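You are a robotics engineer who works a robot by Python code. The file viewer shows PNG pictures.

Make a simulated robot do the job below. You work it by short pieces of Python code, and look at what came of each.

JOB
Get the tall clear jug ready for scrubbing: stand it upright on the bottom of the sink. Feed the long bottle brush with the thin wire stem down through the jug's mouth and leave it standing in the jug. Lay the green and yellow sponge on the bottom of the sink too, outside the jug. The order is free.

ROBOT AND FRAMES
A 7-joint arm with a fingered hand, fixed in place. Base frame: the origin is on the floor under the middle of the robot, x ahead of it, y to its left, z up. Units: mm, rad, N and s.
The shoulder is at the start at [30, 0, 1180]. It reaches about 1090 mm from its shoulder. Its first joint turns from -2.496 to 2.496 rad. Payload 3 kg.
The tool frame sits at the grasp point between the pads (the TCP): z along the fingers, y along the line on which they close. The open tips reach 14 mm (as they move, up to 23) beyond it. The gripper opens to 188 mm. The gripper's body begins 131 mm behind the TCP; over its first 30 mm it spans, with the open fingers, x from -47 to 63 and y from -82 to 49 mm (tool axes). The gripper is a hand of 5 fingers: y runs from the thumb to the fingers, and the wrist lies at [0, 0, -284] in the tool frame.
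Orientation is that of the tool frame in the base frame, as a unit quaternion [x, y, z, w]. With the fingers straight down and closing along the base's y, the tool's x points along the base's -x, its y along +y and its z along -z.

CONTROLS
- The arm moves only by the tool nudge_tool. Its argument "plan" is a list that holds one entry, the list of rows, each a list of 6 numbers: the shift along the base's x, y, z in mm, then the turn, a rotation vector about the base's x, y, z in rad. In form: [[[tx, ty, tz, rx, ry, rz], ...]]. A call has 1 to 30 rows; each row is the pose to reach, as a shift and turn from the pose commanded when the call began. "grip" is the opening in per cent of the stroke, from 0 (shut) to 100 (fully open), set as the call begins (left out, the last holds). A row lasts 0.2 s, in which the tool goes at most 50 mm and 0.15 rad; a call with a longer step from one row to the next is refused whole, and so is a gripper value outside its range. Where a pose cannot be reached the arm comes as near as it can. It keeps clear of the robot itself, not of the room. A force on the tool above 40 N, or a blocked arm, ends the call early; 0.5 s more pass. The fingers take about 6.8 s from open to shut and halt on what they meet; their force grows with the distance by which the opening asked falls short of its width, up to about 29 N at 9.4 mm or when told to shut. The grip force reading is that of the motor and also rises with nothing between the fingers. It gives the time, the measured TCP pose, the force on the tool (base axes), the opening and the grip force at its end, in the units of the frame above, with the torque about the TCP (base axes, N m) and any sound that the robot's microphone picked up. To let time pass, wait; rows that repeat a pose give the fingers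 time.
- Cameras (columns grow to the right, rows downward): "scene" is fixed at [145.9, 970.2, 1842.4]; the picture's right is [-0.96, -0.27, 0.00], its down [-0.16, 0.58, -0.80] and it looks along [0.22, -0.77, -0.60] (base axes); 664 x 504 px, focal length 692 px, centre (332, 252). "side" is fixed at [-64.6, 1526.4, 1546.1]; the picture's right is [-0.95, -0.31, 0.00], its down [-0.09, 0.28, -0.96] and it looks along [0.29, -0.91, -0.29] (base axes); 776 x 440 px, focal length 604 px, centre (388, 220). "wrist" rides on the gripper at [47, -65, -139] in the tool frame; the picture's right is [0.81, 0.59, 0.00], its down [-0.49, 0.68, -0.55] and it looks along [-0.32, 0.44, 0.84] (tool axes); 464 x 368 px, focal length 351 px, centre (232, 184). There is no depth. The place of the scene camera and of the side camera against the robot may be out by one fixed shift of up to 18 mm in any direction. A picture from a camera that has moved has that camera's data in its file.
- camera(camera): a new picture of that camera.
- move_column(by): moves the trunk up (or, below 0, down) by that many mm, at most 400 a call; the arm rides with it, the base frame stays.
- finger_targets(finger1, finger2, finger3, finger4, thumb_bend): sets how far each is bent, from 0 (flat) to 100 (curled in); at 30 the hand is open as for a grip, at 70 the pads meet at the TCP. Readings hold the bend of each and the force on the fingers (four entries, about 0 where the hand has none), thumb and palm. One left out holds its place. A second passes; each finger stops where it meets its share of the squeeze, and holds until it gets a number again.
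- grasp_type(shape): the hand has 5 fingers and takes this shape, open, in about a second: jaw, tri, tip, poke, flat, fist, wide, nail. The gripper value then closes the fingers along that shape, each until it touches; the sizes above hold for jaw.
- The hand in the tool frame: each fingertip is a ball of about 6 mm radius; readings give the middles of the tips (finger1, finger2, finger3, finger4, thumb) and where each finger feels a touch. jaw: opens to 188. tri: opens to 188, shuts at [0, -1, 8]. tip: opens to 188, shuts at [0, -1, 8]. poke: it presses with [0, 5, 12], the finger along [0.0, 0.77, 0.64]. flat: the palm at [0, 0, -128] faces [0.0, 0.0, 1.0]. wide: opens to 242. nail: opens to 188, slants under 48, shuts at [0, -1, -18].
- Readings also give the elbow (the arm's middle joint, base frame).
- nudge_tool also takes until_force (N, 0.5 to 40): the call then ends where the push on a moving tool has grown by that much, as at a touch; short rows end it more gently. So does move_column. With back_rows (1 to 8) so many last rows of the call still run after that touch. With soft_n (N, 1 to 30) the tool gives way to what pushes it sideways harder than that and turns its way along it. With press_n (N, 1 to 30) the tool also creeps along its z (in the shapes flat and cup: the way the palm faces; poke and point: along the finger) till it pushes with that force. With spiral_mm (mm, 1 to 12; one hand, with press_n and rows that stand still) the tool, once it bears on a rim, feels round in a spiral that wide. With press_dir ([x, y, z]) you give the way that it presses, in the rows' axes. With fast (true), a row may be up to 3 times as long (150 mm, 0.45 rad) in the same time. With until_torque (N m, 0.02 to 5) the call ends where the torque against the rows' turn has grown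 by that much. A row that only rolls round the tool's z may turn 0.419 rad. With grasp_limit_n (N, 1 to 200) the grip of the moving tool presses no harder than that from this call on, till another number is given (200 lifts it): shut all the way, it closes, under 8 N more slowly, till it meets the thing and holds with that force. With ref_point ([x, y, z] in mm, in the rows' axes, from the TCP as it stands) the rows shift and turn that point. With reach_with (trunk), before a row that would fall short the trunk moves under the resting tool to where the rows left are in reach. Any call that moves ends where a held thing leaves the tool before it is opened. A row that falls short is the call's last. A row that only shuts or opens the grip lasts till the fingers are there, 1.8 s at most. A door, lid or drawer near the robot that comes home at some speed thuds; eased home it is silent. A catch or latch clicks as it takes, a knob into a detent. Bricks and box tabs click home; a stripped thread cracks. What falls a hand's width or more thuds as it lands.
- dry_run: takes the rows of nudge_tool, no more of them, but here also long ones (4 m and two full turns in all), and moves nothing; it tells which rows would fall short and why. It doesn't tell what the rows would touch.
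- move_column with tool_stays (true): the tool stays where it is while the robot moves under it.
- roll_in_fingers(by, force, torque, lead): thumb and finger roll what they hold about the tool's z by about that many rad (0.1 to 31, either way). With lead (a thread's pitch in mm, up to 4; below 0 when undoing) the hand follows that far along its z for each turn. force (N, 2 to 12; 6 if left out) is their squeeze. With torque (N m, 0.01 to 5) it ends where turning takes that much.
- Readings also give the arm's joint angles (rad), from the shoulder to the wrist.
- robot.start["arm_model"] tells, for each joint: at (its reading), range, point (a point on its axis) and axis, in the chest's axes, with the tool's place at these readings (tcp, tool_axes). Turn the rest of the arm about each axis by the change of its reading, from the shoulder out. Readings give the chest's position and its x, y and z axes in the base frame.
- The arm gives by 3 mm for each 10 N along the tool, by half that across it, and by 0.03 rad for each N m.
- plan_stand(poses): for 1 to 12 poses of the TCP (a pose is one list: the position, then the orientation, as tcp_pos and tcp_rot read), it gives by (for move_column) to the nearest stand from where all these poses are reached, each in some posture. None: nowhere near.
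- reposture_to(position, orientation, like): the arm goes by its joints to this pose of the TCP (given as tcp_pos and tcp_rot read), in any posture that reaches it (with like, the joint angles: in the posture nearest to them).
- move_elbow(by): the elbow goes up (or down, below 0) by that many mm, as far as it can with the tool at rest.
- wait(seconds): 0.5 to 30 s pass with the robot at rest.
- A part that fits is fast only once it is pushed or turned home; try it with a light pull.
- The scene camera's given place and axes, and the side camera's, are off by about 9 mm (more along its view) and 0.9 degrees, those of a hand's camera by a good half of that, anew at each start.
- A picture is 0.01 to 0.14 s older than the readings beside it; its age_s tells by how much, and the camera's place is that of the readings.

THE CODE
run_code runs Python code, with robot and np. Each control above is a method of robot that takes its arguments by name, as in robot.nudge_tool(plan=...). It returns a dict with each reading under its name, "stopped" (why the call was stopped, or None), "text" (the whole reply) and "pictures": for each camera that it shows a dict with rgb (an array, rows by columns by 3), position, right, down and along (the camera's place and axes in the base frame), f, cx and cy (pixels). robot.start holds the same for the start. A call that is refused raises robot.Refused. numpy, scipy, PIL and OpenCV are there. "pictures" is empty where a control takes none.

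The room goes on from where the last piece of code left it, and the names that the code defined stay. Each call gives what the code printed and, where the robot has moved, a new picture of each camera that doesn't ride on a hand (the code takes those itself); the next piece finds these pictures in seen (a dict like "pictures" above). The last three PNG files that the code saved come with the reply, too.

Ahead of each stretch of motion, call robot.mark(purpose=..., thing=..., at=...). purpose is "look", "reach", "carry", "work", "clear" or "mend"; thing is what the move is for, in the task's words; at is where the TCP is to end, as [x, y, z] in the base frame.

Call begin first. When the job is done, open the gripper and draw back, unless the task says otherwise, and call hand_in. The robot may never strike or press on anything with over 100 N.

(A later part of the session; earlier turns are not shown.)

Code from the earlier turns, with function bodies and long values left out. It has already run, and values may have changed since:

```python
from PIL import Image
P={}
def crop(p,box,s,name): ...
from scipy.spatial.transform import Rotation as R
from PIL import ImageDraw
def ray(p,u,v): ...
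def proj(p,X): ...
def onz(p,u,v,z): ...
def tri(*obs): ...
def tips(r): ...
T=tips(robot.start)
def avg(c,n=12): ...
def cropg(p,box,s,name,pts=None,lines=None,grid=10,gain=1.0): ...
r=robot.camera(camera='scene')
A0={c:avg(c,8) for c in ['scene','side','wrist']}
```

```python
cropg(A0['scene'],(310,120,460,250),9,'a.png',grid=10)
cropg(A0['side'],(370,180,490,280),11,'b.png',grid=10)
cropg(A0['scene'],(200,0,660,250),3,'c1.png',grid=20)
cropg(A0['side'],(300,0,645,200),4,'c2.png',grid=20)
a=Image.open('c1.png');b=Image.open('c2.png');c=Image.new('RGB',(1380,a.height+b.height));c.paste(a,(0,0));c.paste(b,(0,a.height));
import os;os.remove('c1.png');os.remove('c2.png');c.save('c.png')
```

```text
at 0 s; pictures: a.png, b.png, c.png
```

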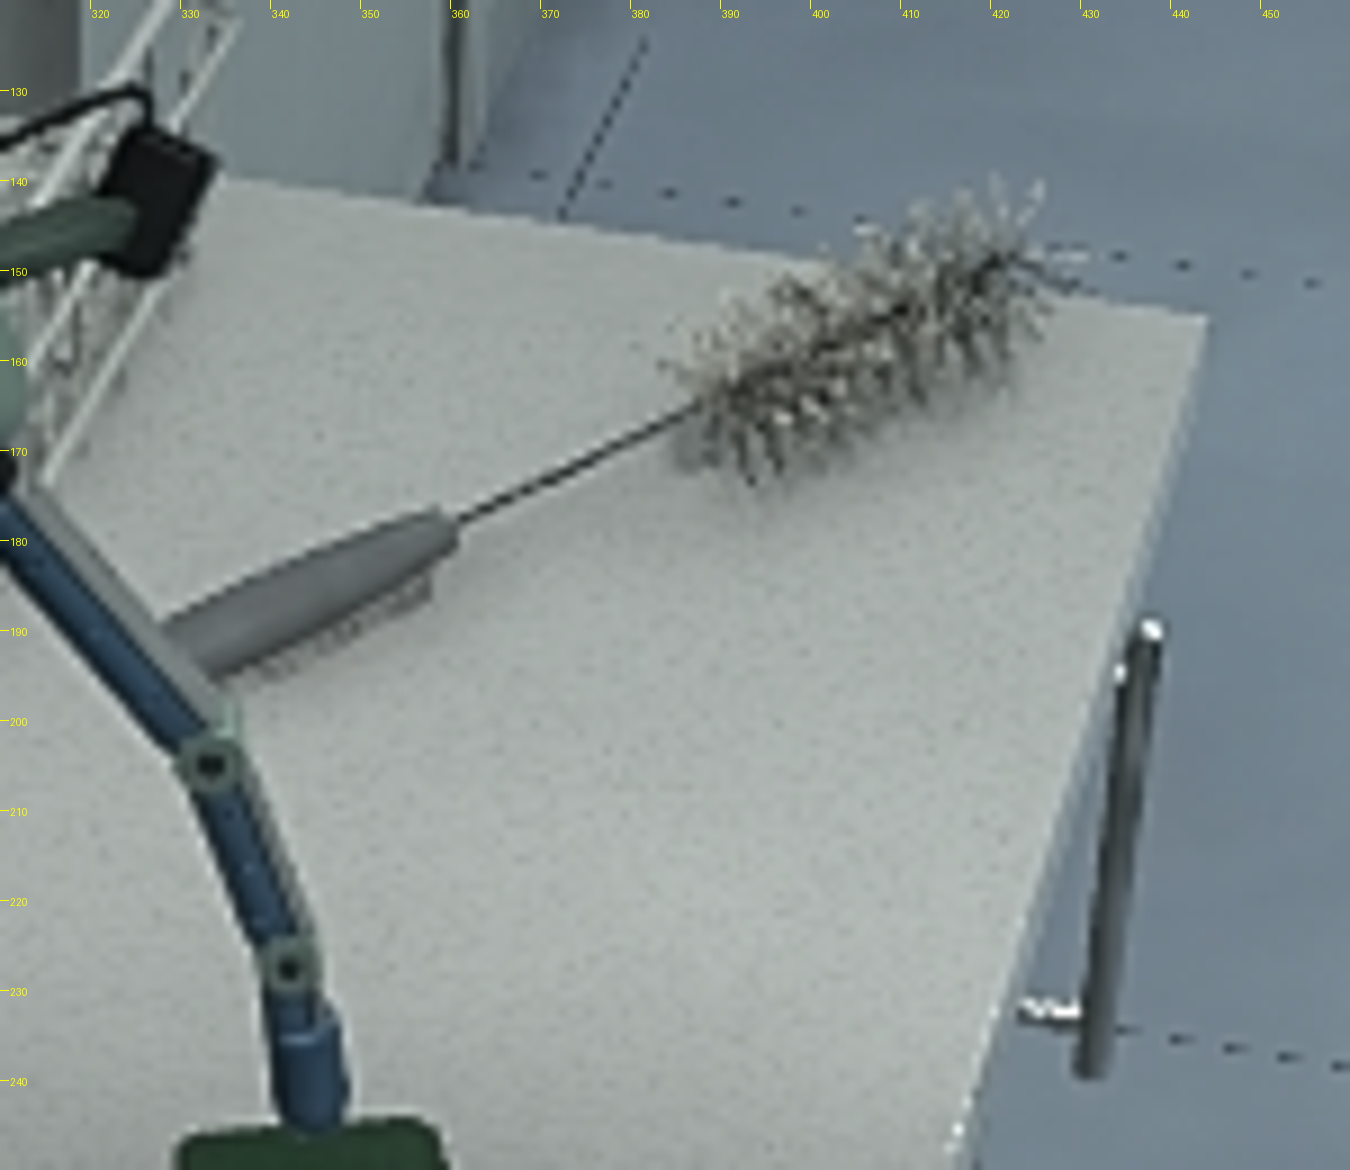

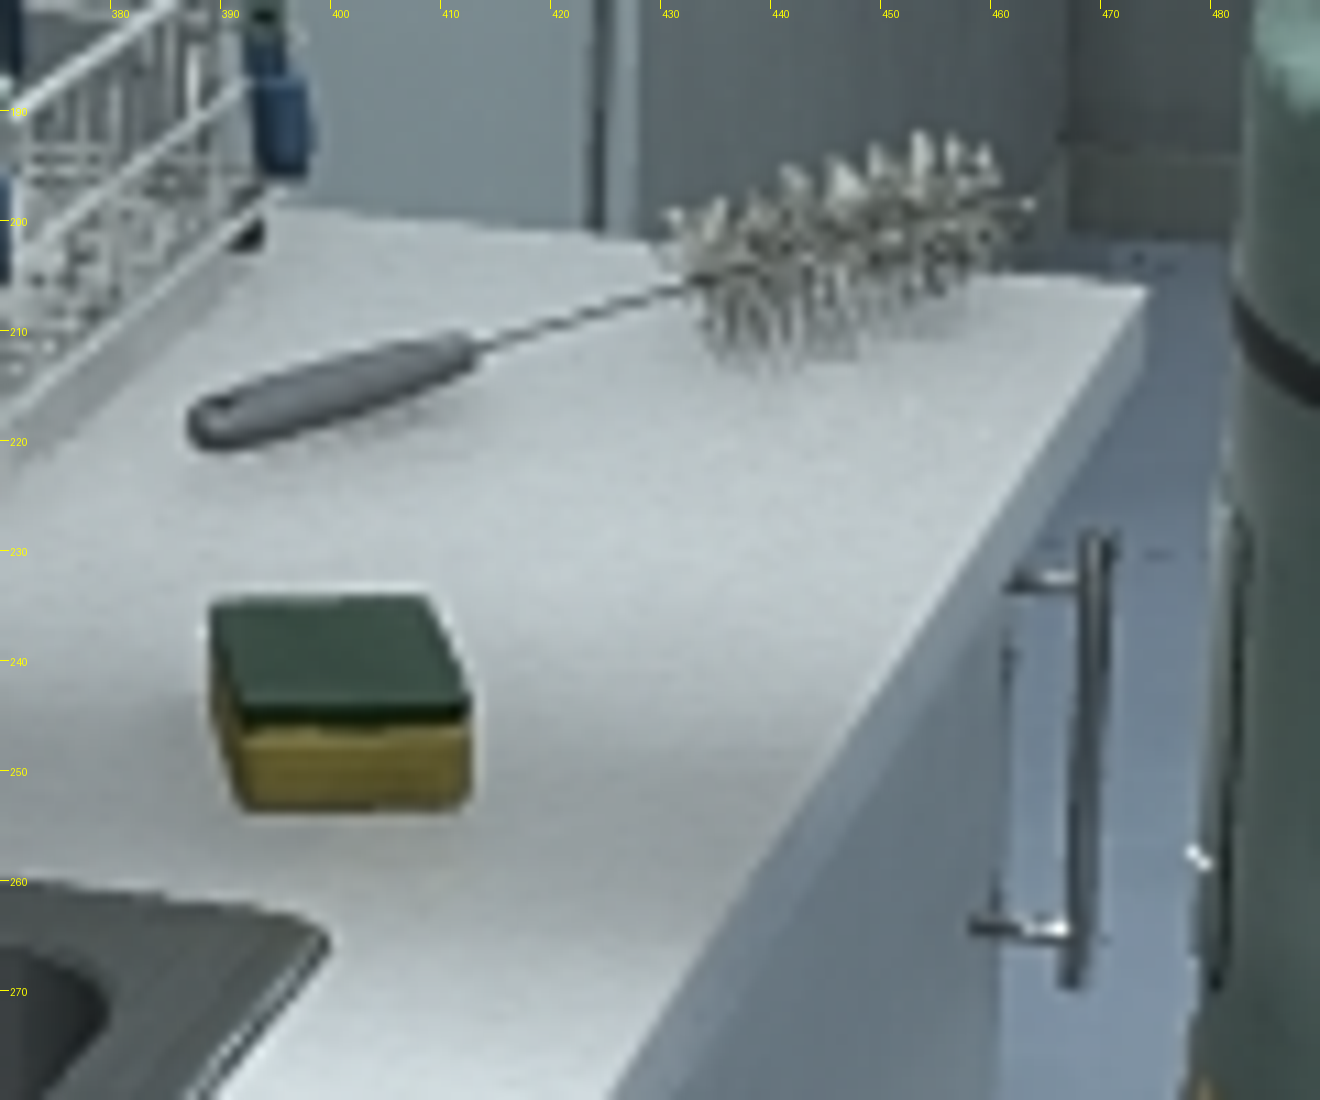

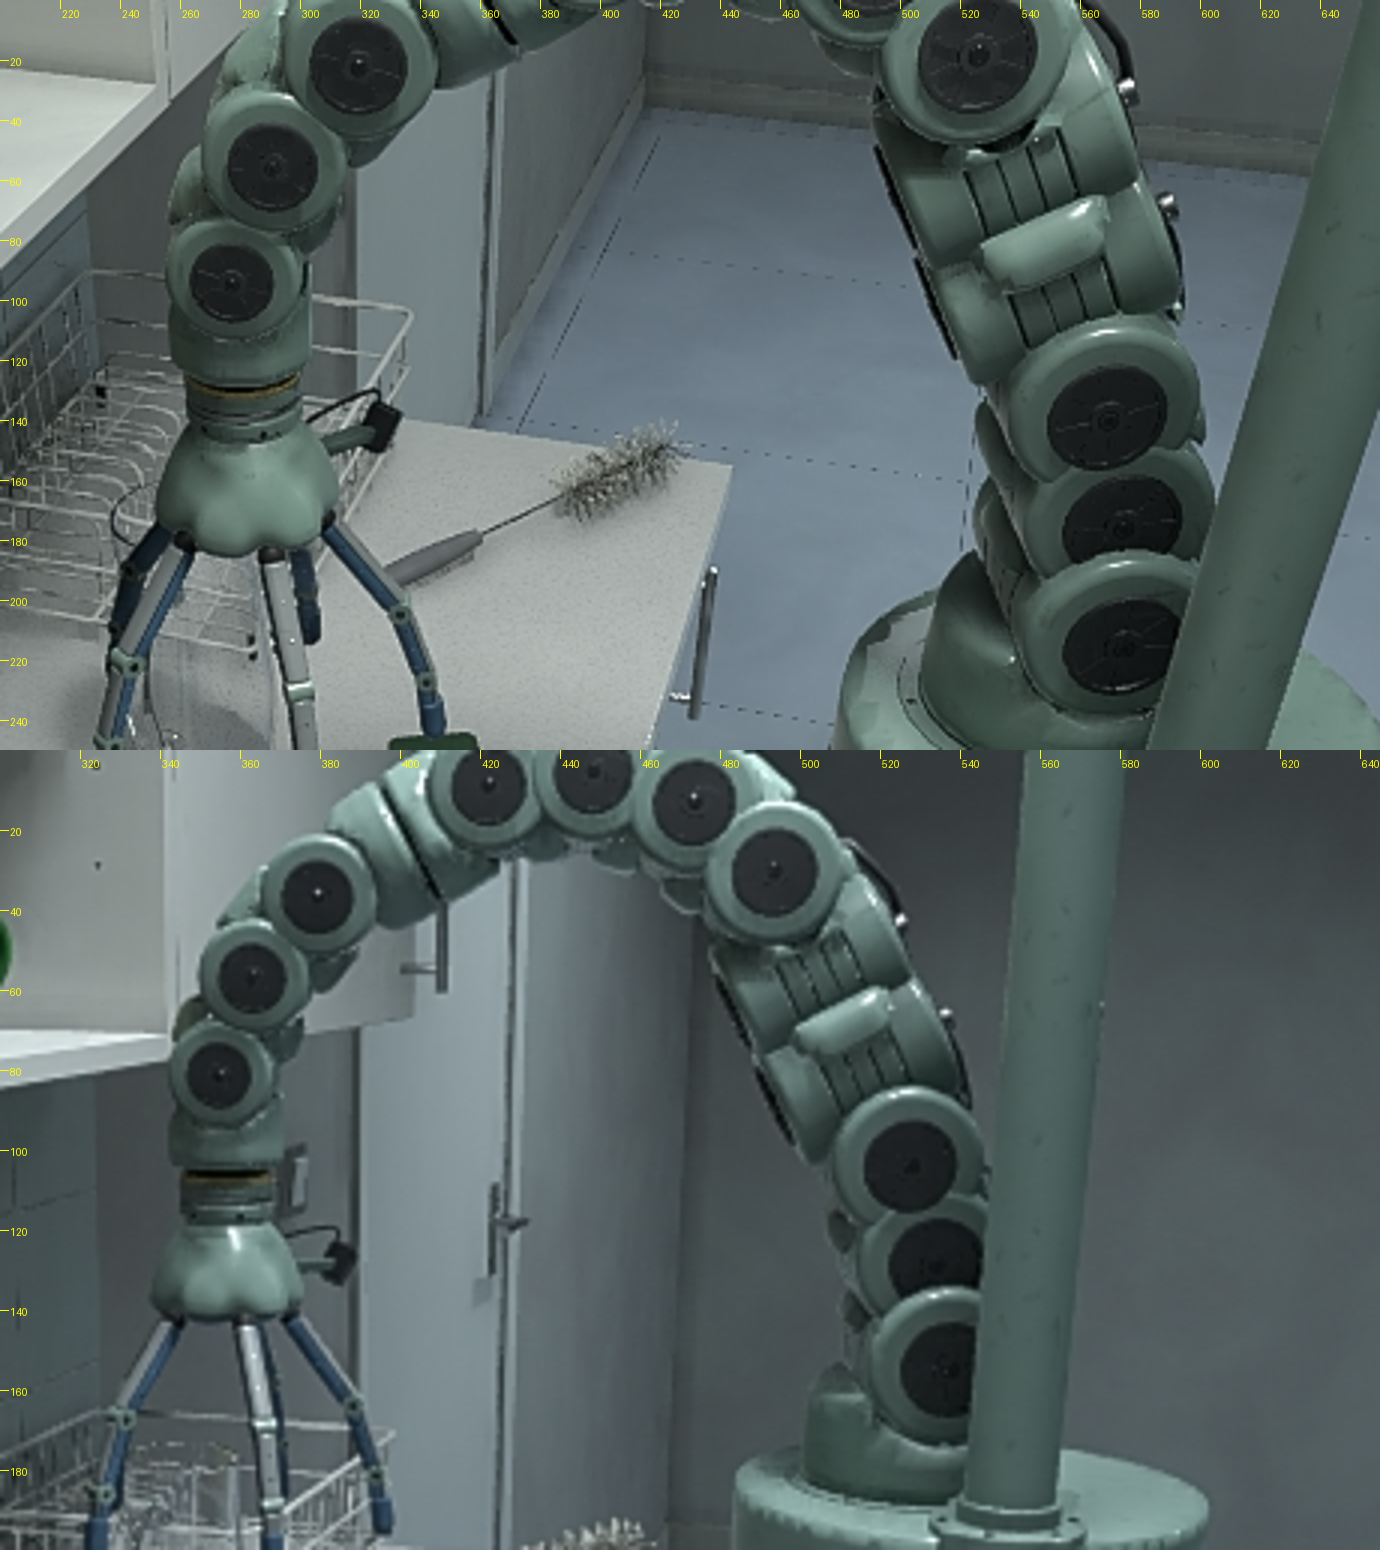

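```python
from scipy.optimize import least_squares
r0=robot.start
def Rt(r): return R.from_quat(r['tcp_rot'])
views={'scene':('scene',A0['scene'],None),'side':('side',A0['side'],None),'w0':('wrist',A0['wrist'],r0)}
known=[('scene',T[0],344.7,242),('scene',T[1],304.5,279),('scene',T[2],234.7,266.3),('scene',T[4],303.3,211),
('side',T[0],395.7,193.8),('side',T[1],368.3,203.3),('side',T[2],323.8,199.3),('w0',T[2],235.5,289.5)]
feat={
'ccorner':{'scene':(444.3,155),'side':(474.2,206.2)},
'hj':{'scene':(360.3,178.2),'side':(413.2,211.7)},
'cht':{'scene':(438,189.7),'side':(469.8,228.7)},
'chb':{'scene':(431,239),'side':(467.3,269.5)},
'sp1':{'scene':(329.2,246),'side':(388.8,234.2)},
'sp2':{'scene':(358.3,243.7),'side':(408.7,234)},
'sp3':{'scene':(365.3,270.3),'side':(413,243.3)},
'sp4':{'scene':(334.3,273),'side':(391.8,244)},
'drain':{'scene':(186.2,441.6),'w0':(211.7,159.3)},
'ftip':{'scene':(150.5,293),'side':(268.7,211.5)},
'lever':{'scene':(74,269.5),'side':(217.3,215.5)},
'plug':{'scene':(7,431),'side':(163.3,300),'w0':(184,348)},
'd1':{'scene':(277,94.3),'side':(354.7,81)},
'd2':{'scene':(290.5,55.7),'side':(362.7,56.2)},
'd3':{'scene':(319.3,22),'side':(379.3,36)},
'd4':{'scene':(526,18.3),'side':(493.3,30)},
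'd5':{'scene':(569.3,140),'side':(527.7,103.7)},
'd6':{'scene':(574.3,175),'side':(534,129)},
'd7':{'scene':(574.3,216),'side':(537,154.3)},
'floorc':{'scene':(415,36),'side':(466.5,202)},
}
# lines: name:(direction 'x'/'y', dz above counter, obs)
lines={
'sr':('x',1,[('scene',160,272.5),('scene',335,306.3),('side',250,245),('side',392,262.7),('w0',63,45),('w0',107,0)]),
'sf':('y',0,[('scene',346,323),('scene',277.5,503),('side',397,269),('side',333,349.5),('w0',317,0),('w0',410,179)]),
'sl':('x',0,[('scene',0,487),('scene',66,503),('side',175,329),('side',318,353),('w0',250,340),('w0',396,279)]),
'cf':('y',0,[('scene',444.3,155),('scene',415.5,250),('scene',340.3,503),('side',474.2,206.2),('side',425,280),('side',365.5,370)]),
'ce':('x',0,[('scene',444.3,155),('scene',335,139.3),('side',474.2,206.2),('side',396,198.7)]),
}
zcons={'ccorner':0}
def corr(kind,p,x):
    i={'scene':0,'side':6,'wrist':12}[kind]
    M=np.stack([p['right'],p['down'],p['along']],1)
    U,S,Vt=np.linalg.svd(M);M=U@Vt
    q=dict(p); q['position']=np.array(p['position'])+M@x[i:i+3]+(x[18:21] if kind!='wrist' else 0)
    M2=M@R.from_rotvec(x[i+3:i+6]).as_matrix()
    q['right'],q['down'],q['along']=M2.T
    return q
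extra=[]
def solve(verbose=True):
    global XC,F,ZC,YAW,C,LN
    fn=list(feat);ln=list(lines)
    x0=np.zeros(23);x0[21]=900
    x0=np.concatenate([x0,np.zeros(len(ln))]+[tri(*[(views[v][1],*uv) for v,uv in feat[k].items()])[0] for k in fn])
    def res(x,show=False):
        C={v:corr(k,p,x) for v,(k,p,_) in views.items()}
        out=[]
        sg=np.array([5,5,8,.009,.009,.009]*2+[3,3,4,.006,.006,.006]+[8,8,8])
        out+=list(x[:21]/sg)
        for v,X,u,w in known:
            e=(proj(C[v],X)-[u,w]); out+=list(e/(0.6 if v[0]=='s' else 1.5))
            if show: print(v,e.round(1),end=';')
        zc,yaw=x[21],x[22]
        ex=np.array([np.cos(yaw),np.sin(yaw),0]);ey=np.array([-np.sin(yaw),np.cos(yaw),0])
        for j,k in enumerate(ln):
            d,dz,obs=lines[k]
            dv,n=(ex,ey) if d=='x' else (ey,ex)
            p0=n*x[23+j]+[0,0,zc+dz]
            for v,u,w in obs:
                o,dd=ray(C[v],u,w); N=np.cross(p0-o,dv);N/=np.linalg.norm(N)
                e=dd@N*C[v]['f']; out.append(e/0.7)
                if show: print(k,v,round(e,1),end=';')
        FF={}
        for j,k in enumerate(fn):
            X=x[23+len(ln)+3*j:][:3];FF[k]=X
            for v,uv in feat[k].items():
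                e=proj(C[v],X)-uv; out+=list(e/(0.7 if v[0]=='s' else 1.2))
                if show and abs(e).max()>1: print(k,v,e.round(1),end=';')
            if k in zcons: out.append((X[2]-zc-zcons[k])/0.7)
            if k=='floorc': out.append(X[2]/5)
        for f in extra: out+=list(f(x,FF))
        return np.array(out)
    s=least_squares(res,x0,x_scale='jac',loss='soft_l1',f_scale=2)
    x=s.x; XC=x; ZC=x[21];YAW=x[22]
    cov=np.linalg.inv(s.jac.T@s.jac);sd=np.sqrt(np.diag(cov))
    F={k:x[23+len(ln)+3*j:][:3] for j,k in enumerate(fn)}
    LN={k:x[23+j] for j,k in enumerate(ln)}
    C={v:corr(k,p,x) for v,(k,p,_) in views.items()}
    if verbose:
        res(x,True);print()
        print('cost',s.cost,'cams',x[:21].reshape(7,3),'zc',ZC,sd[21],'yaw',YAW,sd[22],LN)
        for j,k in enumerate(fn): print(k,F[k].round(1),sd[23+len(ln)+3*j:][:3].round(1))
solve()
```

```text
scene [-0.1 -0. ];scene [-0.1 -0.3];scene [ 0.3 -0.1];scene [-0.2  0.2];side [ 0.2 -0. ];side [0.1 0.2];side [0.1 0.4];w0 [-0.2  0.7];sr scene -0.0;sr scene 0.0;sr side 0.4;sr side -0.3;sr w0 -0.9;sr w0 0.8;sf scene -0.4;sf scene -0.3;sf side 0.6;sf side -0.1;sf w0 -0.3;sf w0 0.8;sl scene -0.7;sl scene 1.1;sl side -0.3;sl side 0.1;sl w0 0.1;sl w0 -0.4;cf scene 0.1;cf scene 0.4;cf scene -0.1;cf side -0.5;cf side -0.1;cf side -0.0;ce scene -0.0;ce scene 0.2;ce side -0.4;ce side 0.1;
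cost 13.41755365706815 cams [[-0.632  1.213 -5.387]
 [-0.009  0.009 -0.005]
 [ 2.78   2.141 10.942]
 [-0.006  0.009 -0.004]
 [-1.086  0.464 -7.252]
 [ 0.002 -0.002 -0.002]
 [-4.58  -2.749 -7.962]] zc 910.6382744086092 1.841633590593376 yaw 0.0002891157168209984 0.003565462979341121 {'sr': np.float64(-18.198993506245305), 'sf': np.float64(368.688208440151), 'sl': np.float64(512.4045415553352), 'cf': np.float64(278.45362813067925), 'ce': np.float64(-684.1029787230341)}
ccorner [ 278.3 -683.3  910.6] [3.4 7.6 2. ]
hj [ 461.5 -478.7  927. ] [ 3.7 11.1  5.8]
cht [ 279.2 -620.9  838.9] [ 3.5 12.7  6.6]
chb [ 281.3 -617.2  676.6] [ 3.7 12.7  7.6]
sp1 [ 454.5 -166.5  942.8] [2.7 7.2 4.7]
sp2 [ 397.7 -194.2  940.8] [2.5 7.4 4.7]
sp3 [ 361.1 -106.7  943.6] [2.1 6.5 4.4]
sp4 [419.4 -81.1 943.4] [2.3 6.3 4.4]
drain [621.  247.4 739.5] [2.3 2.4 3.8]
ftip [ 632.1  250.1 1114.6] [2.8 4.  3.1]
lever [ 822.9  182.3 1066.5] [4.1 4.7 3.7]
plug [817.5 435.5 933.5] [2.8 2.5 2.3]
d1 [ 450.1  129.6 1422.9] [2.3 5.4 2.5]
d2 [ 429.3  128.5 1480.4] [2.4 5.7 2.5]
d3 [ 392.   118.6 1526. ] [2.3 6.  2.5]
d4 [ 135.6   70.5 1540.9] [2.  6.5 2.6]
d5 [  48.5   61.  1377.9] [2.1 5.9 2.7]
d6 [  29.5   51.4 1319.2] [2.1 5.7 2.8]
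d7 [  17.2   71.1 1263. ] [2.2 5.4 2.9]
floorc [  874.1 -3998.9     0.3] [16.3 45.2  5. ]
at 0 s; pictures: none, as the robot has not moved
```

```python
S,D,W=C['scene'],C['side'],C['w0']
print('sink inner top', [onz(S,*uv,ZC).round(0) for uv in [(180,288),(303,314),(320,337),(252,500),(146,297),(35,443),(50,475),(140,501)]])
print('sink bottom', [onz(W,*uv,740).round(0) for uv in [(84,97),(198,0),(250,0),(355,168),(350,193),(236,255),(208,247),(84,130)]])
print('sink bottom', [onz(S,*uv,740).round(0) for uv in [(190,354),(300,378),(160,363),(82,483)]])
print('jug base', [onz(S,*uv,ZC).round(0) for uv in [(241.5,253),(290,253),(266,268.5),(266,234)]])
print('jug base', [onz(D,*uv,ZC).round(0) for uv in [(327.5,241),(362,241),(344,247),(345,234.3)]])
print('jug top',tri((S,261,173),(D,343.3,177)))
print('brush', onz(D,387.5,219,ZC+9), tri((S,423,148.5),(D,460,198.7)), tri((S,388,165),(D,433,206)))
print('shelf', tri((S,252,28),(D,342,70.5)), tri((S,252,36.5),(D,342,77.5)))
for z in [1400,1420,1440]:
    print(z,onz(S,252,28,z),onz(S,0,266,z),onz(D,342,70.5,z),onz(D,202,90,z))
print('rack',tri((S,337,104),(D,398.5,170.5)),tri((S,284,219),(D,358.7,228)), onz(D,392.3,202.5,ZC))
print('soap',onz(S,166,228,ZC))
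cropg(A0['scene'],(225,150,305,280),10,'a.png',gain='auto')
cropg(A0['side'],(315,165,375,255),14,'b.png',gain='auto')
cropg(A0['side'],(150,0,450,150),5,'c.png',grid=20)
```

```text
sink inner top [array([721.,  15., 911.]), array([455.,  20., 911.]), array([405.,  72., 911.]), array([406., 430., 911.]), array([774.,  60., 911.]), array([778., 430., 911.]), array([720., 475., 911.]), array([566., 478., 911.])]
sink bottom [array([718.,  37., 740.]), array([482.,  36., 740.]), array([424.,  79., 740.]), array([422., 413., 740.]), array([454., 458., 740.]), array([723., 463., 740.]), array([757., 410., 740.]), array([762.,  75., 740.])]
sink bottom [array([711.,  34., 740.]), array([460.,  34., 740.]), array([761.,  76., 740.]), array([762., 382., 740.])]
jug base [array([ 643., -129.,  911.]), array([ 541., -159.,  911.]), array([573., -94., 911.]), array([ 616., -211.,  911.])]
jug base [array([ 644., -133.,  911.]), array([ 542., -168.,  911.]), array([575., -98., 911.]), array([ 616., -212.,  911.])]
jug top (array([ 588.3, -135.1, 1119.3]), [array([-0.1,  0. ]), array([0.1, 0. ])])
brush [ 528.265 -388.426  919.638] (array([ 329.8, -647.4,  942.5]), [array([ 1.3, -0.2]), array([-0.9,  0.2])]) (array([ 406.3, -550. ,  933.9]), [array([ 0., -0.]), array([-0.,  0.])])
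shelf (array([ 564. ,  -75.8, 1433.6]), [array([ 0.1, -0. ]), array([-0.1, -0. ])]) (array([ 570.3,  -89.7, 1413.8]), [array([ 0.3, -0. ]), array([-0.2, -0. ])])
1400 [ 599.534 -163.267 1400.   ] [ 601.139  540.06  1400.   ] [ 778.249 -614.298 1400.   ] [ 794.954  245.882 1400.   ]
1420 [ 578.515 -111.255 1420.   ] [ 580.046  559.863 1420.   ] [ 650.796 -294.148 1420.   ] [ 664.988  436.604 1420.   ]
1440 [ 557.496  -59.243 1440.   ] [ 558.953  579.665 1440.   ] [ 523.344   26.003 1440.   ] [ 535.022  627.326 1440.   ]
rack (array([ 571.6, -659.3, 1030.4]), [array([ 0.4, -0. ]), array([-0.3,  0. ])]) (array([ 591.8, -270.7,  916.5]), [array([ 0.4, -0. ]), array([-0.3,  0. ])]) [ 584.545 -627.853  910.638]
soap [ 842.715 -168.631  910.638]
at 0 s; pictures: a.png, b.png, c.png
```

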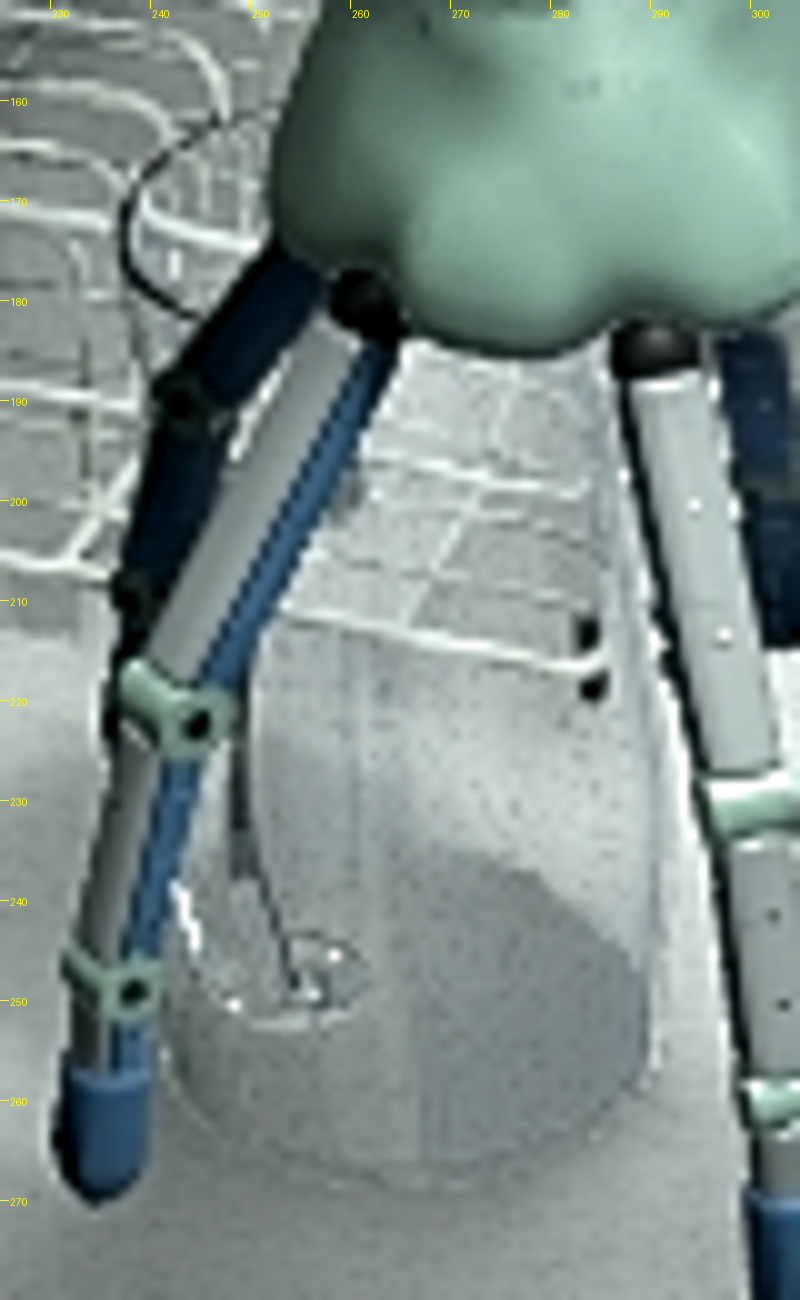

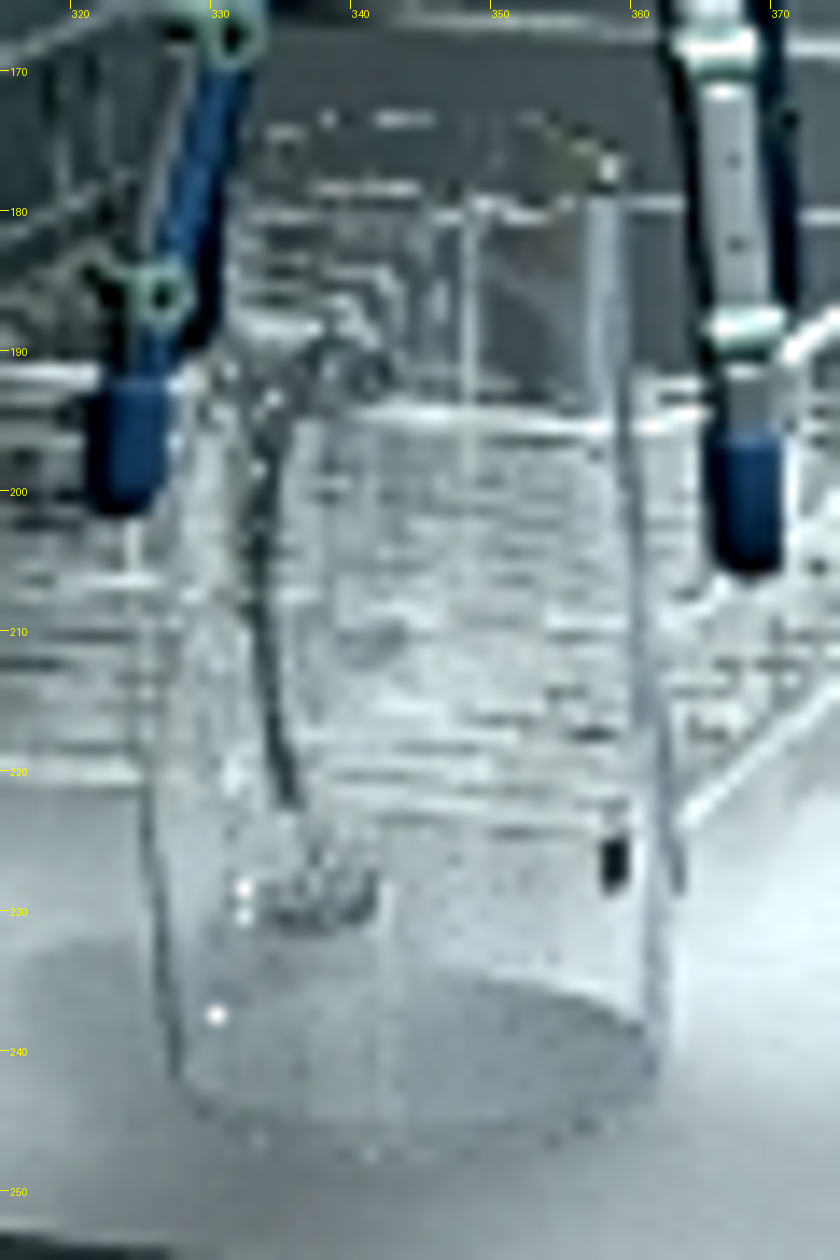

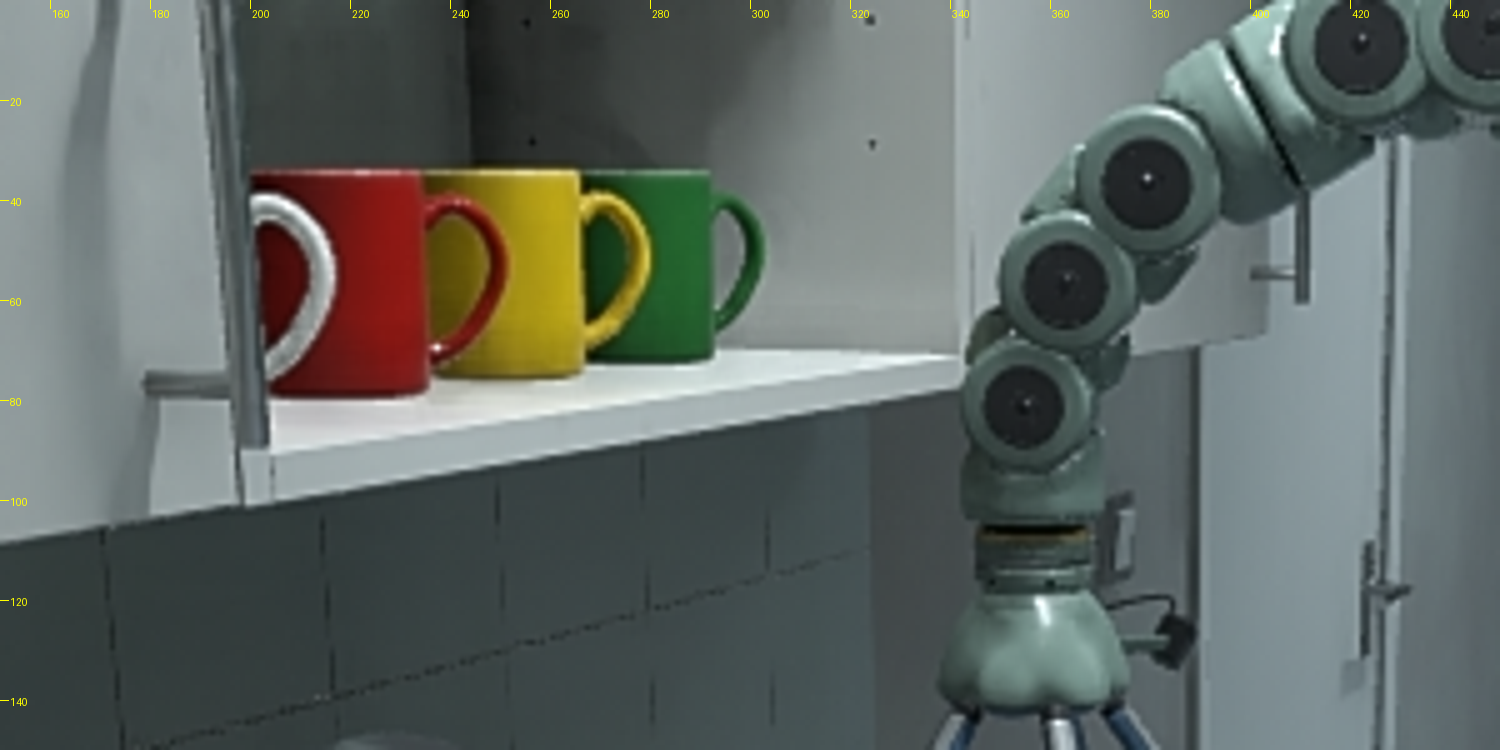

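```python
am=robot.start['arm_model']; RNG=np.array(am['range'])
def rx(a): c,s=np.cos(a),np.sin(a);return np.array([[1,0,0],[0,c,-s],[0,s,c]])
def ry(a): c,s=np.cos(a),np.sin(a);return np.array([[c,0,s],[0,1,0],[-s,0,c]])
def rz(a): c,s=np.cos(a),np.sin(a);return np.array([[c,-s,0],[s,c,0],[0,0,1]])
LL=[60.6,56.4,60.6]
def fk(q,chest=(0,0,0)):
    p=np.array([30,0,0.])+chest;M=rz(-q[0]);pts=[]
    for f,a,n in [(ry,q[1],3),(rx,q[2],2),(ry,q[3],4)]:
        for i in range(n):
            pts.append(p);M=M@f(a);p=p+M[:,2]*LL[0]
    pts.append(p);M=M@rz(q[4]);p=p+M[:,2]*LL[1]
    for i in range(3):
        pts.append(p);M=M@ry(q[5]);p=p+M[:,2]*(LL[2] if i<2 else 60)
    pts.append(p);M=M@rz(q[6]+np.pi/2);p=p+M[:,2]*223.8
    return p,M,np.array(pts)
p,M,pts=fk(am['at']);print(p,M,pts,sep='\n')
def ik(pos,Rm,q0,chest,w=None):
    q0=np.array(q0,float)
    def f(q):
        p,M,_=fk(q,chest)
        return np.concatenate([p-pos,300*R.from_matrix(M@Rm.T).as_rotvec(),(q-q0)*0.5*np.array([1,3,2,4,1,3,1])])
    s=least_squares(f,np.clip(q0,RNG[:,0]+1e-4,RNG[:,1]-1e-4),bounds=(RNG[:,0],RNG[:,1]))
    return s.x,np.linalg.norm(s.fun[:6])
R0=np.diag([-1.,1,-1])
ch=np.array(r0['chest position'])
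for pos,yaw in [((408,-137,941),-67),((540,360,770),-67),((540,360,1050),-67),((540,360,770),0)]:
    q,e=ik(np.array(pos),rz(np.radians(yaw))@R0,am['at'],ch);print(pos,q,e);print(fk(q,ch)[2][7:].round(0).tolist())
# finger1 geometry
def onplane(p,u,v,p0,n):
    o,d=ray(p,u,v);return o+d*((p0-o)@n)/(d@n)
tc=np.array(r0['tcp_pos']);d1=T[0]-tc;d1[2]=0;d1/=np.linalg.norm(d1);n=np.cross(d1,[0,0,1])
for uv in [(309,172.5),(333.3,204.8),(342,227.5),(344.7,242)]:
    X=onplane(S,*uv,tc+n*np.sign(n[1])*(7 if uv[1]<240 else 0),n)-tc;print(X@d1,-X[2])
print('handle',tri((S,257,248),(D,338,229.5)),tri((S,258,199),(D,339,192)),tri((S,244,228),(D,331,208)))
```

```text
[ 461.197   91.369 -121.507]
[[-1. -0. -0.]
 [-0.  1. -0.]
 [ 0. -0. -1.]]
[[ 30.      0.      0.   ]
 [ 39.511   2.462  59.798]
 [ 58.282   7.32  117.213]
 [ 85.815  14.445 170.724]
 [114.048  18.738 224.174]
 [142.915  20.188 277.437]
 [189.741  26.765 315.337]
 [247.069  37.422 331.839]
 [305.768  50.462 324.313]
 [356.492  63.808 293.959]
 [403.7    76.229 265.708]
 [441.332  86.131 219.253]
 [461.338  91.397 162.293]
 [461.308  91.391 102.293]]
(408, -137, 941) [ 0.364  0.278 -0.028  0.495  0.116  0.11  -0.834] 0.0019531679732917857
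[[314.0, -97.0, 1496.0], [355.0, -113.0, 1455.0], [373.0, -121.0, 1398.0], [390.0, -129.0, 1344.0], [402.0, -134.0, 1285.0], [408.0, -137.0, 1225.0], [408.0, -137.0, 1165.0]]
(540, 360, 770) [-0.613  0.646  0.     0.003  0.     0.389  0.212] 10.833877775944577
[[338.0, 218.0, 1221.0], [384.0, 250.0, 1198.0], [430.0, 283.0, 1176.0], [473.0, 313.0, 1155.0], [509.0, 338.0, 1113.0], [529.0, 352.0, 1057.0], [530.0, 353.0, 997.0]]
(540, 360, 1050) [-0.644  0.433  0.021  0.083 -0.011  0.503  0.203] 0.010646480681848846
[[328.0, 214.0, 1425.0], [378.0, 248.0, 1426.0], [428.0, 282.0, 1423.0], [474.0, 314.0, 1419.0], [516.0, 343.0, 1387.0], [540.0, 360.0, 1334.0], [540.0, 360.0, 1274.0]]
(540, 360, 770) [-0.613  0.646 -0.     0.003 -0.     0.389 -0.957] 10.833877591014845
[[338.0, 218.0, 1221.0], [384.0, 250.0, 1198.0], [430.0, 283.0, 1176.0], [473.0, 313.0, 1155.0], [509.0, 338.0, 1113.0], [529.0, 352.0, 1057.0], [530.0, 353.0, 997.0]]
41.1664756688618 -133.90751593933192
79.6860358764516 -72.76488941635944
94.56784644905753 -27.41063005586443
100.19029078535976 7.906987535409826
handle (array([587. , -83.5, 969.8]), [array([-0.3,  0. ]), array([0.2, 0. ])]) (array([ 584.7,  -96. , 1082.8]), [array([-1.3,  0.1]), array([ 0.8, -0. ])]) (array([ 592.6,  -43.1, 1047.3]), [array([ 0.5, -0. ]), array([-0.3, -0. ])])
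at 0 s; pictures: none, as the robot has not moved
```

```python
def rv(v): return R.from_rotvec(v).as_matrix()
def ori(yaw,tilt=0,az=0):
    a=np.radians(az)  # fingers point out toward azimuth az by tilt
    return rv(np.radians(tilt)*np.array([np.sin(a),-np.cos(a),0]))@rz(np.radians(yaw))@R0
def marg(q): return (np.minimum(q-RNG[:,0],RNG[:,1]-q)).min()
keys=[('sp',(408,-137,941),ori(-67)),('sp2',(470,100,1000),ori(-30)),('sink',(520,350,770),ori(0)),('up',(500,100,1130),ori(0,25,0)),('jug',(593,-150,1075),ori(0,16,0)),('jsink',(530,140,905),ori(0,16,0)),
('brA',(500,-428,935),ori(-127)),('insA',(530,140,1260),ori(70+180,90,70)),('insA2',(530,140,1020),ori(70+180,90,70)),('insA3',(550,195,1020),ori(70+180,75,70))]
for dz in [0,-80,-150,-220]:
    q=np.array(am['at']);print(dz)
    for n,p,M in keys:
        q,e=ik(np.array(p),M,q,ch+[0,0,dz]);print('  ',n,q.round(2),round(e,1),round(marg(q),2))
    q=np.array([.7,.3,0,.2,0,.4,-2.9])
    for n,p,M in [('brB',(500,-428,935),ori(53)),('insB',(530,140,1260),ori(70,90,70)),('insB2',(530,140,1020),ori(70,90,70))]:
        q,e=ik(np.array(p),M,q,ch+[0,0,dz]);print('  ',n,q.round(2),round(e,1),round(marg(q),2))
print(onz(D,403.5,66.5,1415),onz(D,171,105,1415),onz(D,0,133,1415),onz(D,250,93,1415))
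```

```text
0
   sp [ 0.36  0.28 -0.03  0.49  0.12  0.11 -0.83] 0.0 0.15
   sp2 [-0.17  0.26 -0.07  0.43  0.16  0.21 -0.91] 0.0 0.22
   sink [-0.57  0.63 -0.03  0.03 -0.02  0.37 -0.93] 0.0 0.02
   up [-0.28  0.1  -0.05  0.55 -0.19  0.08 -1.07] 0.0 0.1
   jug [ 0.16  0.26  0.15  0.35 -0.18  0.23 -1.85] 0.0 0.29
   jsink [-0.23  0.34 -0.14  0.45  0.23  0.02 -1.31] 0.0 0.2
   brA [ 0.66  0.53  0.05  0.04  0.    0.47 -0.12] 0.0 0.12
   insA [ 0.09  0.28  0.55  0.43  0.68  0.43 -0.94] 0.0 0.08
   insA2 [ 0.    0.55  0.38  0.31  1.19  0.58 -1.34] 0.0 0.09
   insA3 [-0.08  0.45  0.39  0.38  1.13  0.41 -1.31] 0.0 0.2
   brB [ 1.26  0.58 -0.37 -0.04 -0.14  0.52 -3.  ] 15.0 0.0
   insB [ 1.37  0.65 -0.63 -0.05  1.17  0.54 -3.  ] 95.7 0.0
   insB2 [ 1.35  0.65 -0.63  0.04  0.91  0.45 -3.  ] 169.9 0.0
-80
   sp [ 0.36  0.21 -0.02  0.49  0.06  0.18 -0.79] 0.0 0.15
   sp2 [-0.17  0.21 -0.06  0.41  0.13  0.29 -0.89] 0.0 0.23
   sink [-0.54  0.53 -0.06  0.12 -0.    0.35 -0.92] 0.0 0.11
   up [-0.29  0.05 -0.02  0.51 -0.18  0.18 -1.13] 0.0 0.14
   jug [ 0.14  0.22  0.15  0.32 -0.18  0.3  -1.84] 0.0 0.32
   jsink [-0.26  0.27 -0.11  0.46  0.14  0.08 -1.27] 0.0 0.19
   brA [ 0.66  0.48  0.06  0.04 -0.02  0.51 -0.12] 0.0 0.17
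   insA [ 0.13  0.21  0.52  0.44  0.68  0.41 -0.75] 0.0 0.1
   insA2 [-0.02  0.45  0.49  0.36  0.95  0.53 -1.26] 0.0 0.14
   insA3 [-0.06  0.36  0.46  0.42  0.93  0.36 -1.16] 0.0 0.17
   brB [ 1.28  0.54 -0.38 -0.06 -0.06  0.58 -3.  ] 14.7 0.0
   insB [ 1.39  0.56 -0.63 -0.04  1.43  0.53 -3.  ] 89.5 0.0
   insB2 [ 1.37  0.65 -0.63  0.01  0.99  0.49 -3.  ] 140.2 0.0
-150
   sp [ 0.35  0.16 -0.    0.48  0.01  0.26 -0.76] 0.0 0.17
   sp2 [-0.17  0.17 -0.05  0.38  0.1   0.37 -0.87] 0.0 0.26
   sink [-0.51  0.47 -0.08  0.15  0.03  0.37 -0.92] 0.0 0.17
   up [-0.29  0.03 -0.01  0.45 -0.14  0.27 -1.2 ] 0.0 0.19
   jug [ 0.13  0.2   0.14  0.27 -0.15  0.38 -1.85] 0.0 0.3
   jsink [-0.27  0.21 -0.09  0.45  0.1   0.14 -1.26] 0.0 0.19
   brA [ 0.67  0.46  0.04  0.   -0.02  0.58 -0.12] 0.0 0.1
   insA [ 0.14  0.16  0.47  0.43  0.76  0.42 -0.6 ] 0.0 0.16
   insA2 [ 0.03  0.37  0.53  0.39  0.79  0.48 -1.14] 0.0 0.09
   insA3 [-0.03  0.29  0.47  0.44  0.81  0.33 -0.99] 0.0 0.16
   brB [ 1.26  0.51 -0.36 -0.08  0.01  0.63 -3.  ] 17.7 0.0
   insB [ 1.26  0.65 -0.63 -0.21  1.14  0.58 -2.47] 78.1 0.0
   insB2 [ 1.38  0.65 -0.63 -0.02  1.07  0.52 -3.  ] 116.8 0.0
-220
   sp [ 0.34  0.12  0.02  0.44 -0.04  0.34 -0.73] 0.0 0.2
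   sp2 [-0.17  0.15 -0.04  0.34  0.08  0.45 -0.86] 0.0 0.23
   sink [-0.5   0.42 -0.09  0.16  0.05  0.41 -0.92] 0.0 0.22
   up [-0.29  0.03 -0.01  0.39 -0.11  0.37 -1.25] 0.0 0.26
   jug [ 0.13  0.2   0.11  0.21 -0.11  0.48 -1.86] 0.0 0.2
   jsink [-0.25  0.17 -0.1   0.43  0.11  0.21 -1.28] 0.0 0.21
   brA [ 0.74  0.47  0.   -0.08 -0.    0.68 -0.09] 5.2 0.0
   insA [ 0.17  0.13  0.38  0.41  0.89  0.45 -0.46] 0.0 0.23
   insA2 [ 0.14  0.3   0.48  0.43  0.79  0.44 -1.03] 0.0 0.14
   insA3 [ 0.04  0.23  0.4   0.46  0.85  0.33 -0.85] 0.0 0.19
   brB [ 1.21  0.48 -0.32 -0.1   0.08  0.68 -3.  ] 24.6 0.0
   insB [ 1.54  0.28 -0.63  0.02  2.22  0.55 -3.  ] 65.3 0.0
   insB2 [ 1.38  0.65 -0.63 -0.04  1.15  0.54 -3.  ] 99.1 0.0
[ 567.086 -696.634 1415.   ] [ 586.194  644.216 1415.   ] [ 592.819  962.347 1415.   ] [ 570.815  410.538 1415.   ]
at 0 s; pictures: none, as the robot has not moved
```

```python
from scipy.interpolate import PchipInterpolator, CubicSpline
from scipy.spatial.transform import RotationSpline, Slerp
last=r0
cmd=[np.array(r0['tcp_pos'],float),Rt(r0).as_matrix()]
def path(wps,v=40,w=0.12,start=None,ramp=2.0,vend=None):
    st=start or cmd
    ps=np.array([st[0]]+[np.array(a,float) for a,b in wps]);Rs=R.from_matrix(np.array([st[1]]+[b for a,b in wps]))
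    d=np.maximum(np.linalg.norm(np.diff(ps,axis=0),axis=1)/v,(Rs[1:]*Rs[:-1].inv()).magnitude()/w)+1e-6
    t=np.r_[0,np.cumsum(d)]
    fp=PchipInterpolator(t,ps)
    rel=(Rs*Rs[len(Rs)//2].inv()).as_rotvec();fr0=PchipInterpolator(t,rel);fr=lambda s:R.from_rotvec(fr0(s))*Rs[len(Rs)//2]
    s=np.linspace(0,t[-1],400);pp=fp(s);rr=fr(s)
    dd=np.maximum(np.linalg.norm(np.diff(pp,axis=0),axis=1)/v,(rr[1:]*rr[:-1].inv()).magnitude()/w)+1e-9
    L=np.r_[0,np.cumsum(dd)]
    n=1
    while True:
        k=np.arange(n)+1;sp=np.minimum(1,np.minimum(k/(ramp+.5),(n+1-k)/(ramp+.5)))
        if sp.sum()>=L[-1]:break
        n+=1
    ss=np.interp(np.cumsum(sp)/sp.sum()*L[-1],L,s)
    return [(fp(a),fr(a).as_matrix()) for a in ss]
def rows(pl): return [[*(p-cmd[0]).tolist(),*R.from_matrix(M@cmd[1].T).as_rotvec().tolist()] for p,M in pl]
def brief(r):
    for k in r:
        if k not in('text','pictures','chest axes'): print(k,':',np.array(r[k]).tolist() if isinstance(r[k],np.ndarray) else r[k])
def sync(r): 
    cmd[0]=np.array(r['tcp_pos'],float);cmd[1]=Rt(r).as_matrix()
def go(pl,show=True,**kw):
    global last
    r=robot.nudge_tool(plan=[rows(pl)],**kw);last=r
    if r['stopped']: sync(r)
    else: cmd[0],cmd[1]=np.array(pl[-1][0]),pl[-1][1]
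    if show: print(r['text']); print('cmd',cmd[0])
    return r
def hold(n): return [(cmd[0].copy(),cmd[1].copy())]*n
def snap(name,c='wrist',n=4):
    p=avg(c,n)
    if c=='wrist': views[name]=('wrist',p,last)
    q=corr(c,p,XC);SN[name]=(c,p,last);return q
SN={}
def cam(name): return corr(SN[name][0],SN[name][1],XC)
pl=path([((408,-137,1130),ori(-66))])
print(len(pl),robot.dry_run(plan=[rows(pl)])['text'])
robot.mark(purpose='reach',thing='green and yellow sponge',at=[408,-137,941])
go(pl,grip=72)
snap('w1');snap('s1','scene');snap('d1','side')
last=robot.move_column(by=-100);print(last['text']);cmd[0]=cmd[0]+[0,0,-100]
snap('w2');snap('s2','scene');snap('d2','side')
cropg(cam('w1'),(0,0,464,368),3,'a.png',grid=20,pts=[F['sp%d'%i] for i in (1,2,3,4)]+list(tips(SN['w1'][2])))
cropg(cam('w2'),(0,0,464,368),3,'b.png',grid=20,pts=[F['sp%d'%i] for i in (1,2,3,4)]+list(tips(last)))
cropg(cam('s2'),(220,130,400,300),7,'c.png',pts=tips(last))
```

```text
12 every row is in reach
fingertips at the last pose, as now bent (base frame): [[342.0, -63.0, 1123.0], [459.0, -50.0, 1123.0], [507.0, -158.0, 1123.0], [419.0, -236.0, 1123.0], [318.0, -178.0, 1123.0]]
clock: 2.9
tcp_pos: [409.6, -135.9, 1128.7]
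tcp_rot: [0.545, 0.838, 0.003, 0.0]
ft_force: [-0.5, -0.8, -0.5]
ft_torque: [0.01, 0.03, 0.01]
gripper_width: 129.0
gripper_force: 0.1
shape: jaw
bend: [41.0, 41.0, 41.0, 41.0, 43.0]
finger forces: [0.1, 0.1, 0.0, 0.1, 0.1, 0.0]
fingertips: [[70.5, -22.7, 8.2], [43.4, 59.2, 7.6], [-42.9, 59.1, 8.1], [-70.3, -22.4, 7.8], [-0.9, -74.0, 7.4]]
joint angles: [0.337, 0.133, 0.017, 0.461, -0.035, 0.3, -0.747]
elbow: [269.5, -90.5, 1594.1]
joints allow a turn about the tool's z of: [4.189, -2.793]
trunk travel left (down, up): [-288.0, 202.0]
chest position: [-0.5, 0.3, 1264.7]
chest axes: [[1.0, 0.0, 0.0], [0.0, 1.0, 0.0002], [0.0, -0.0002, 1.0]]
cmd [ 408. -137. 1130.]
clock: 10.7
tcp_pos: [409.7, -137.0, 1029.1]
tcp_rot: [0.545, 0.839, 0.002, 0.001]
ft_force: [-0.2, 0.3, -0.8]
ft_torque: [-0.01, -0.03, -0.01]
gripper_width: 129.0
gripper_force: 0.1
shape: jaw
bend: [41.0, 41.0, 41.0, 41.0, 43.0]
finger forces: [0.1, 0.1, 0.1, 0.0, 0.1, 0.0]
fingertips: [[70.5, -22.7, 8.2], [43.4, 59.2, 7.6], [-42.9, 59.1, 8.1], [-70.3, -22.4, 7.8], [-0.9, -74.0, 7.4]]
joint angles: [0.349, 0.133, 0.0, 0.461, 0.007, 0.3, -0.77]
elbow: [271.5, -86.8, 1493.2]
trunk travel left (down, up): [-188.0, 302.0]
chest position: [-0.3, 0.1, 1164.1]
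chest axes: [[1.0, 0.0, 0.0], [0.0, 1.0, 0.0001], [0.0, -0.0001, 1.0]]
at 17 s; pictures: scene, side, a.png, b.png, c.png
```

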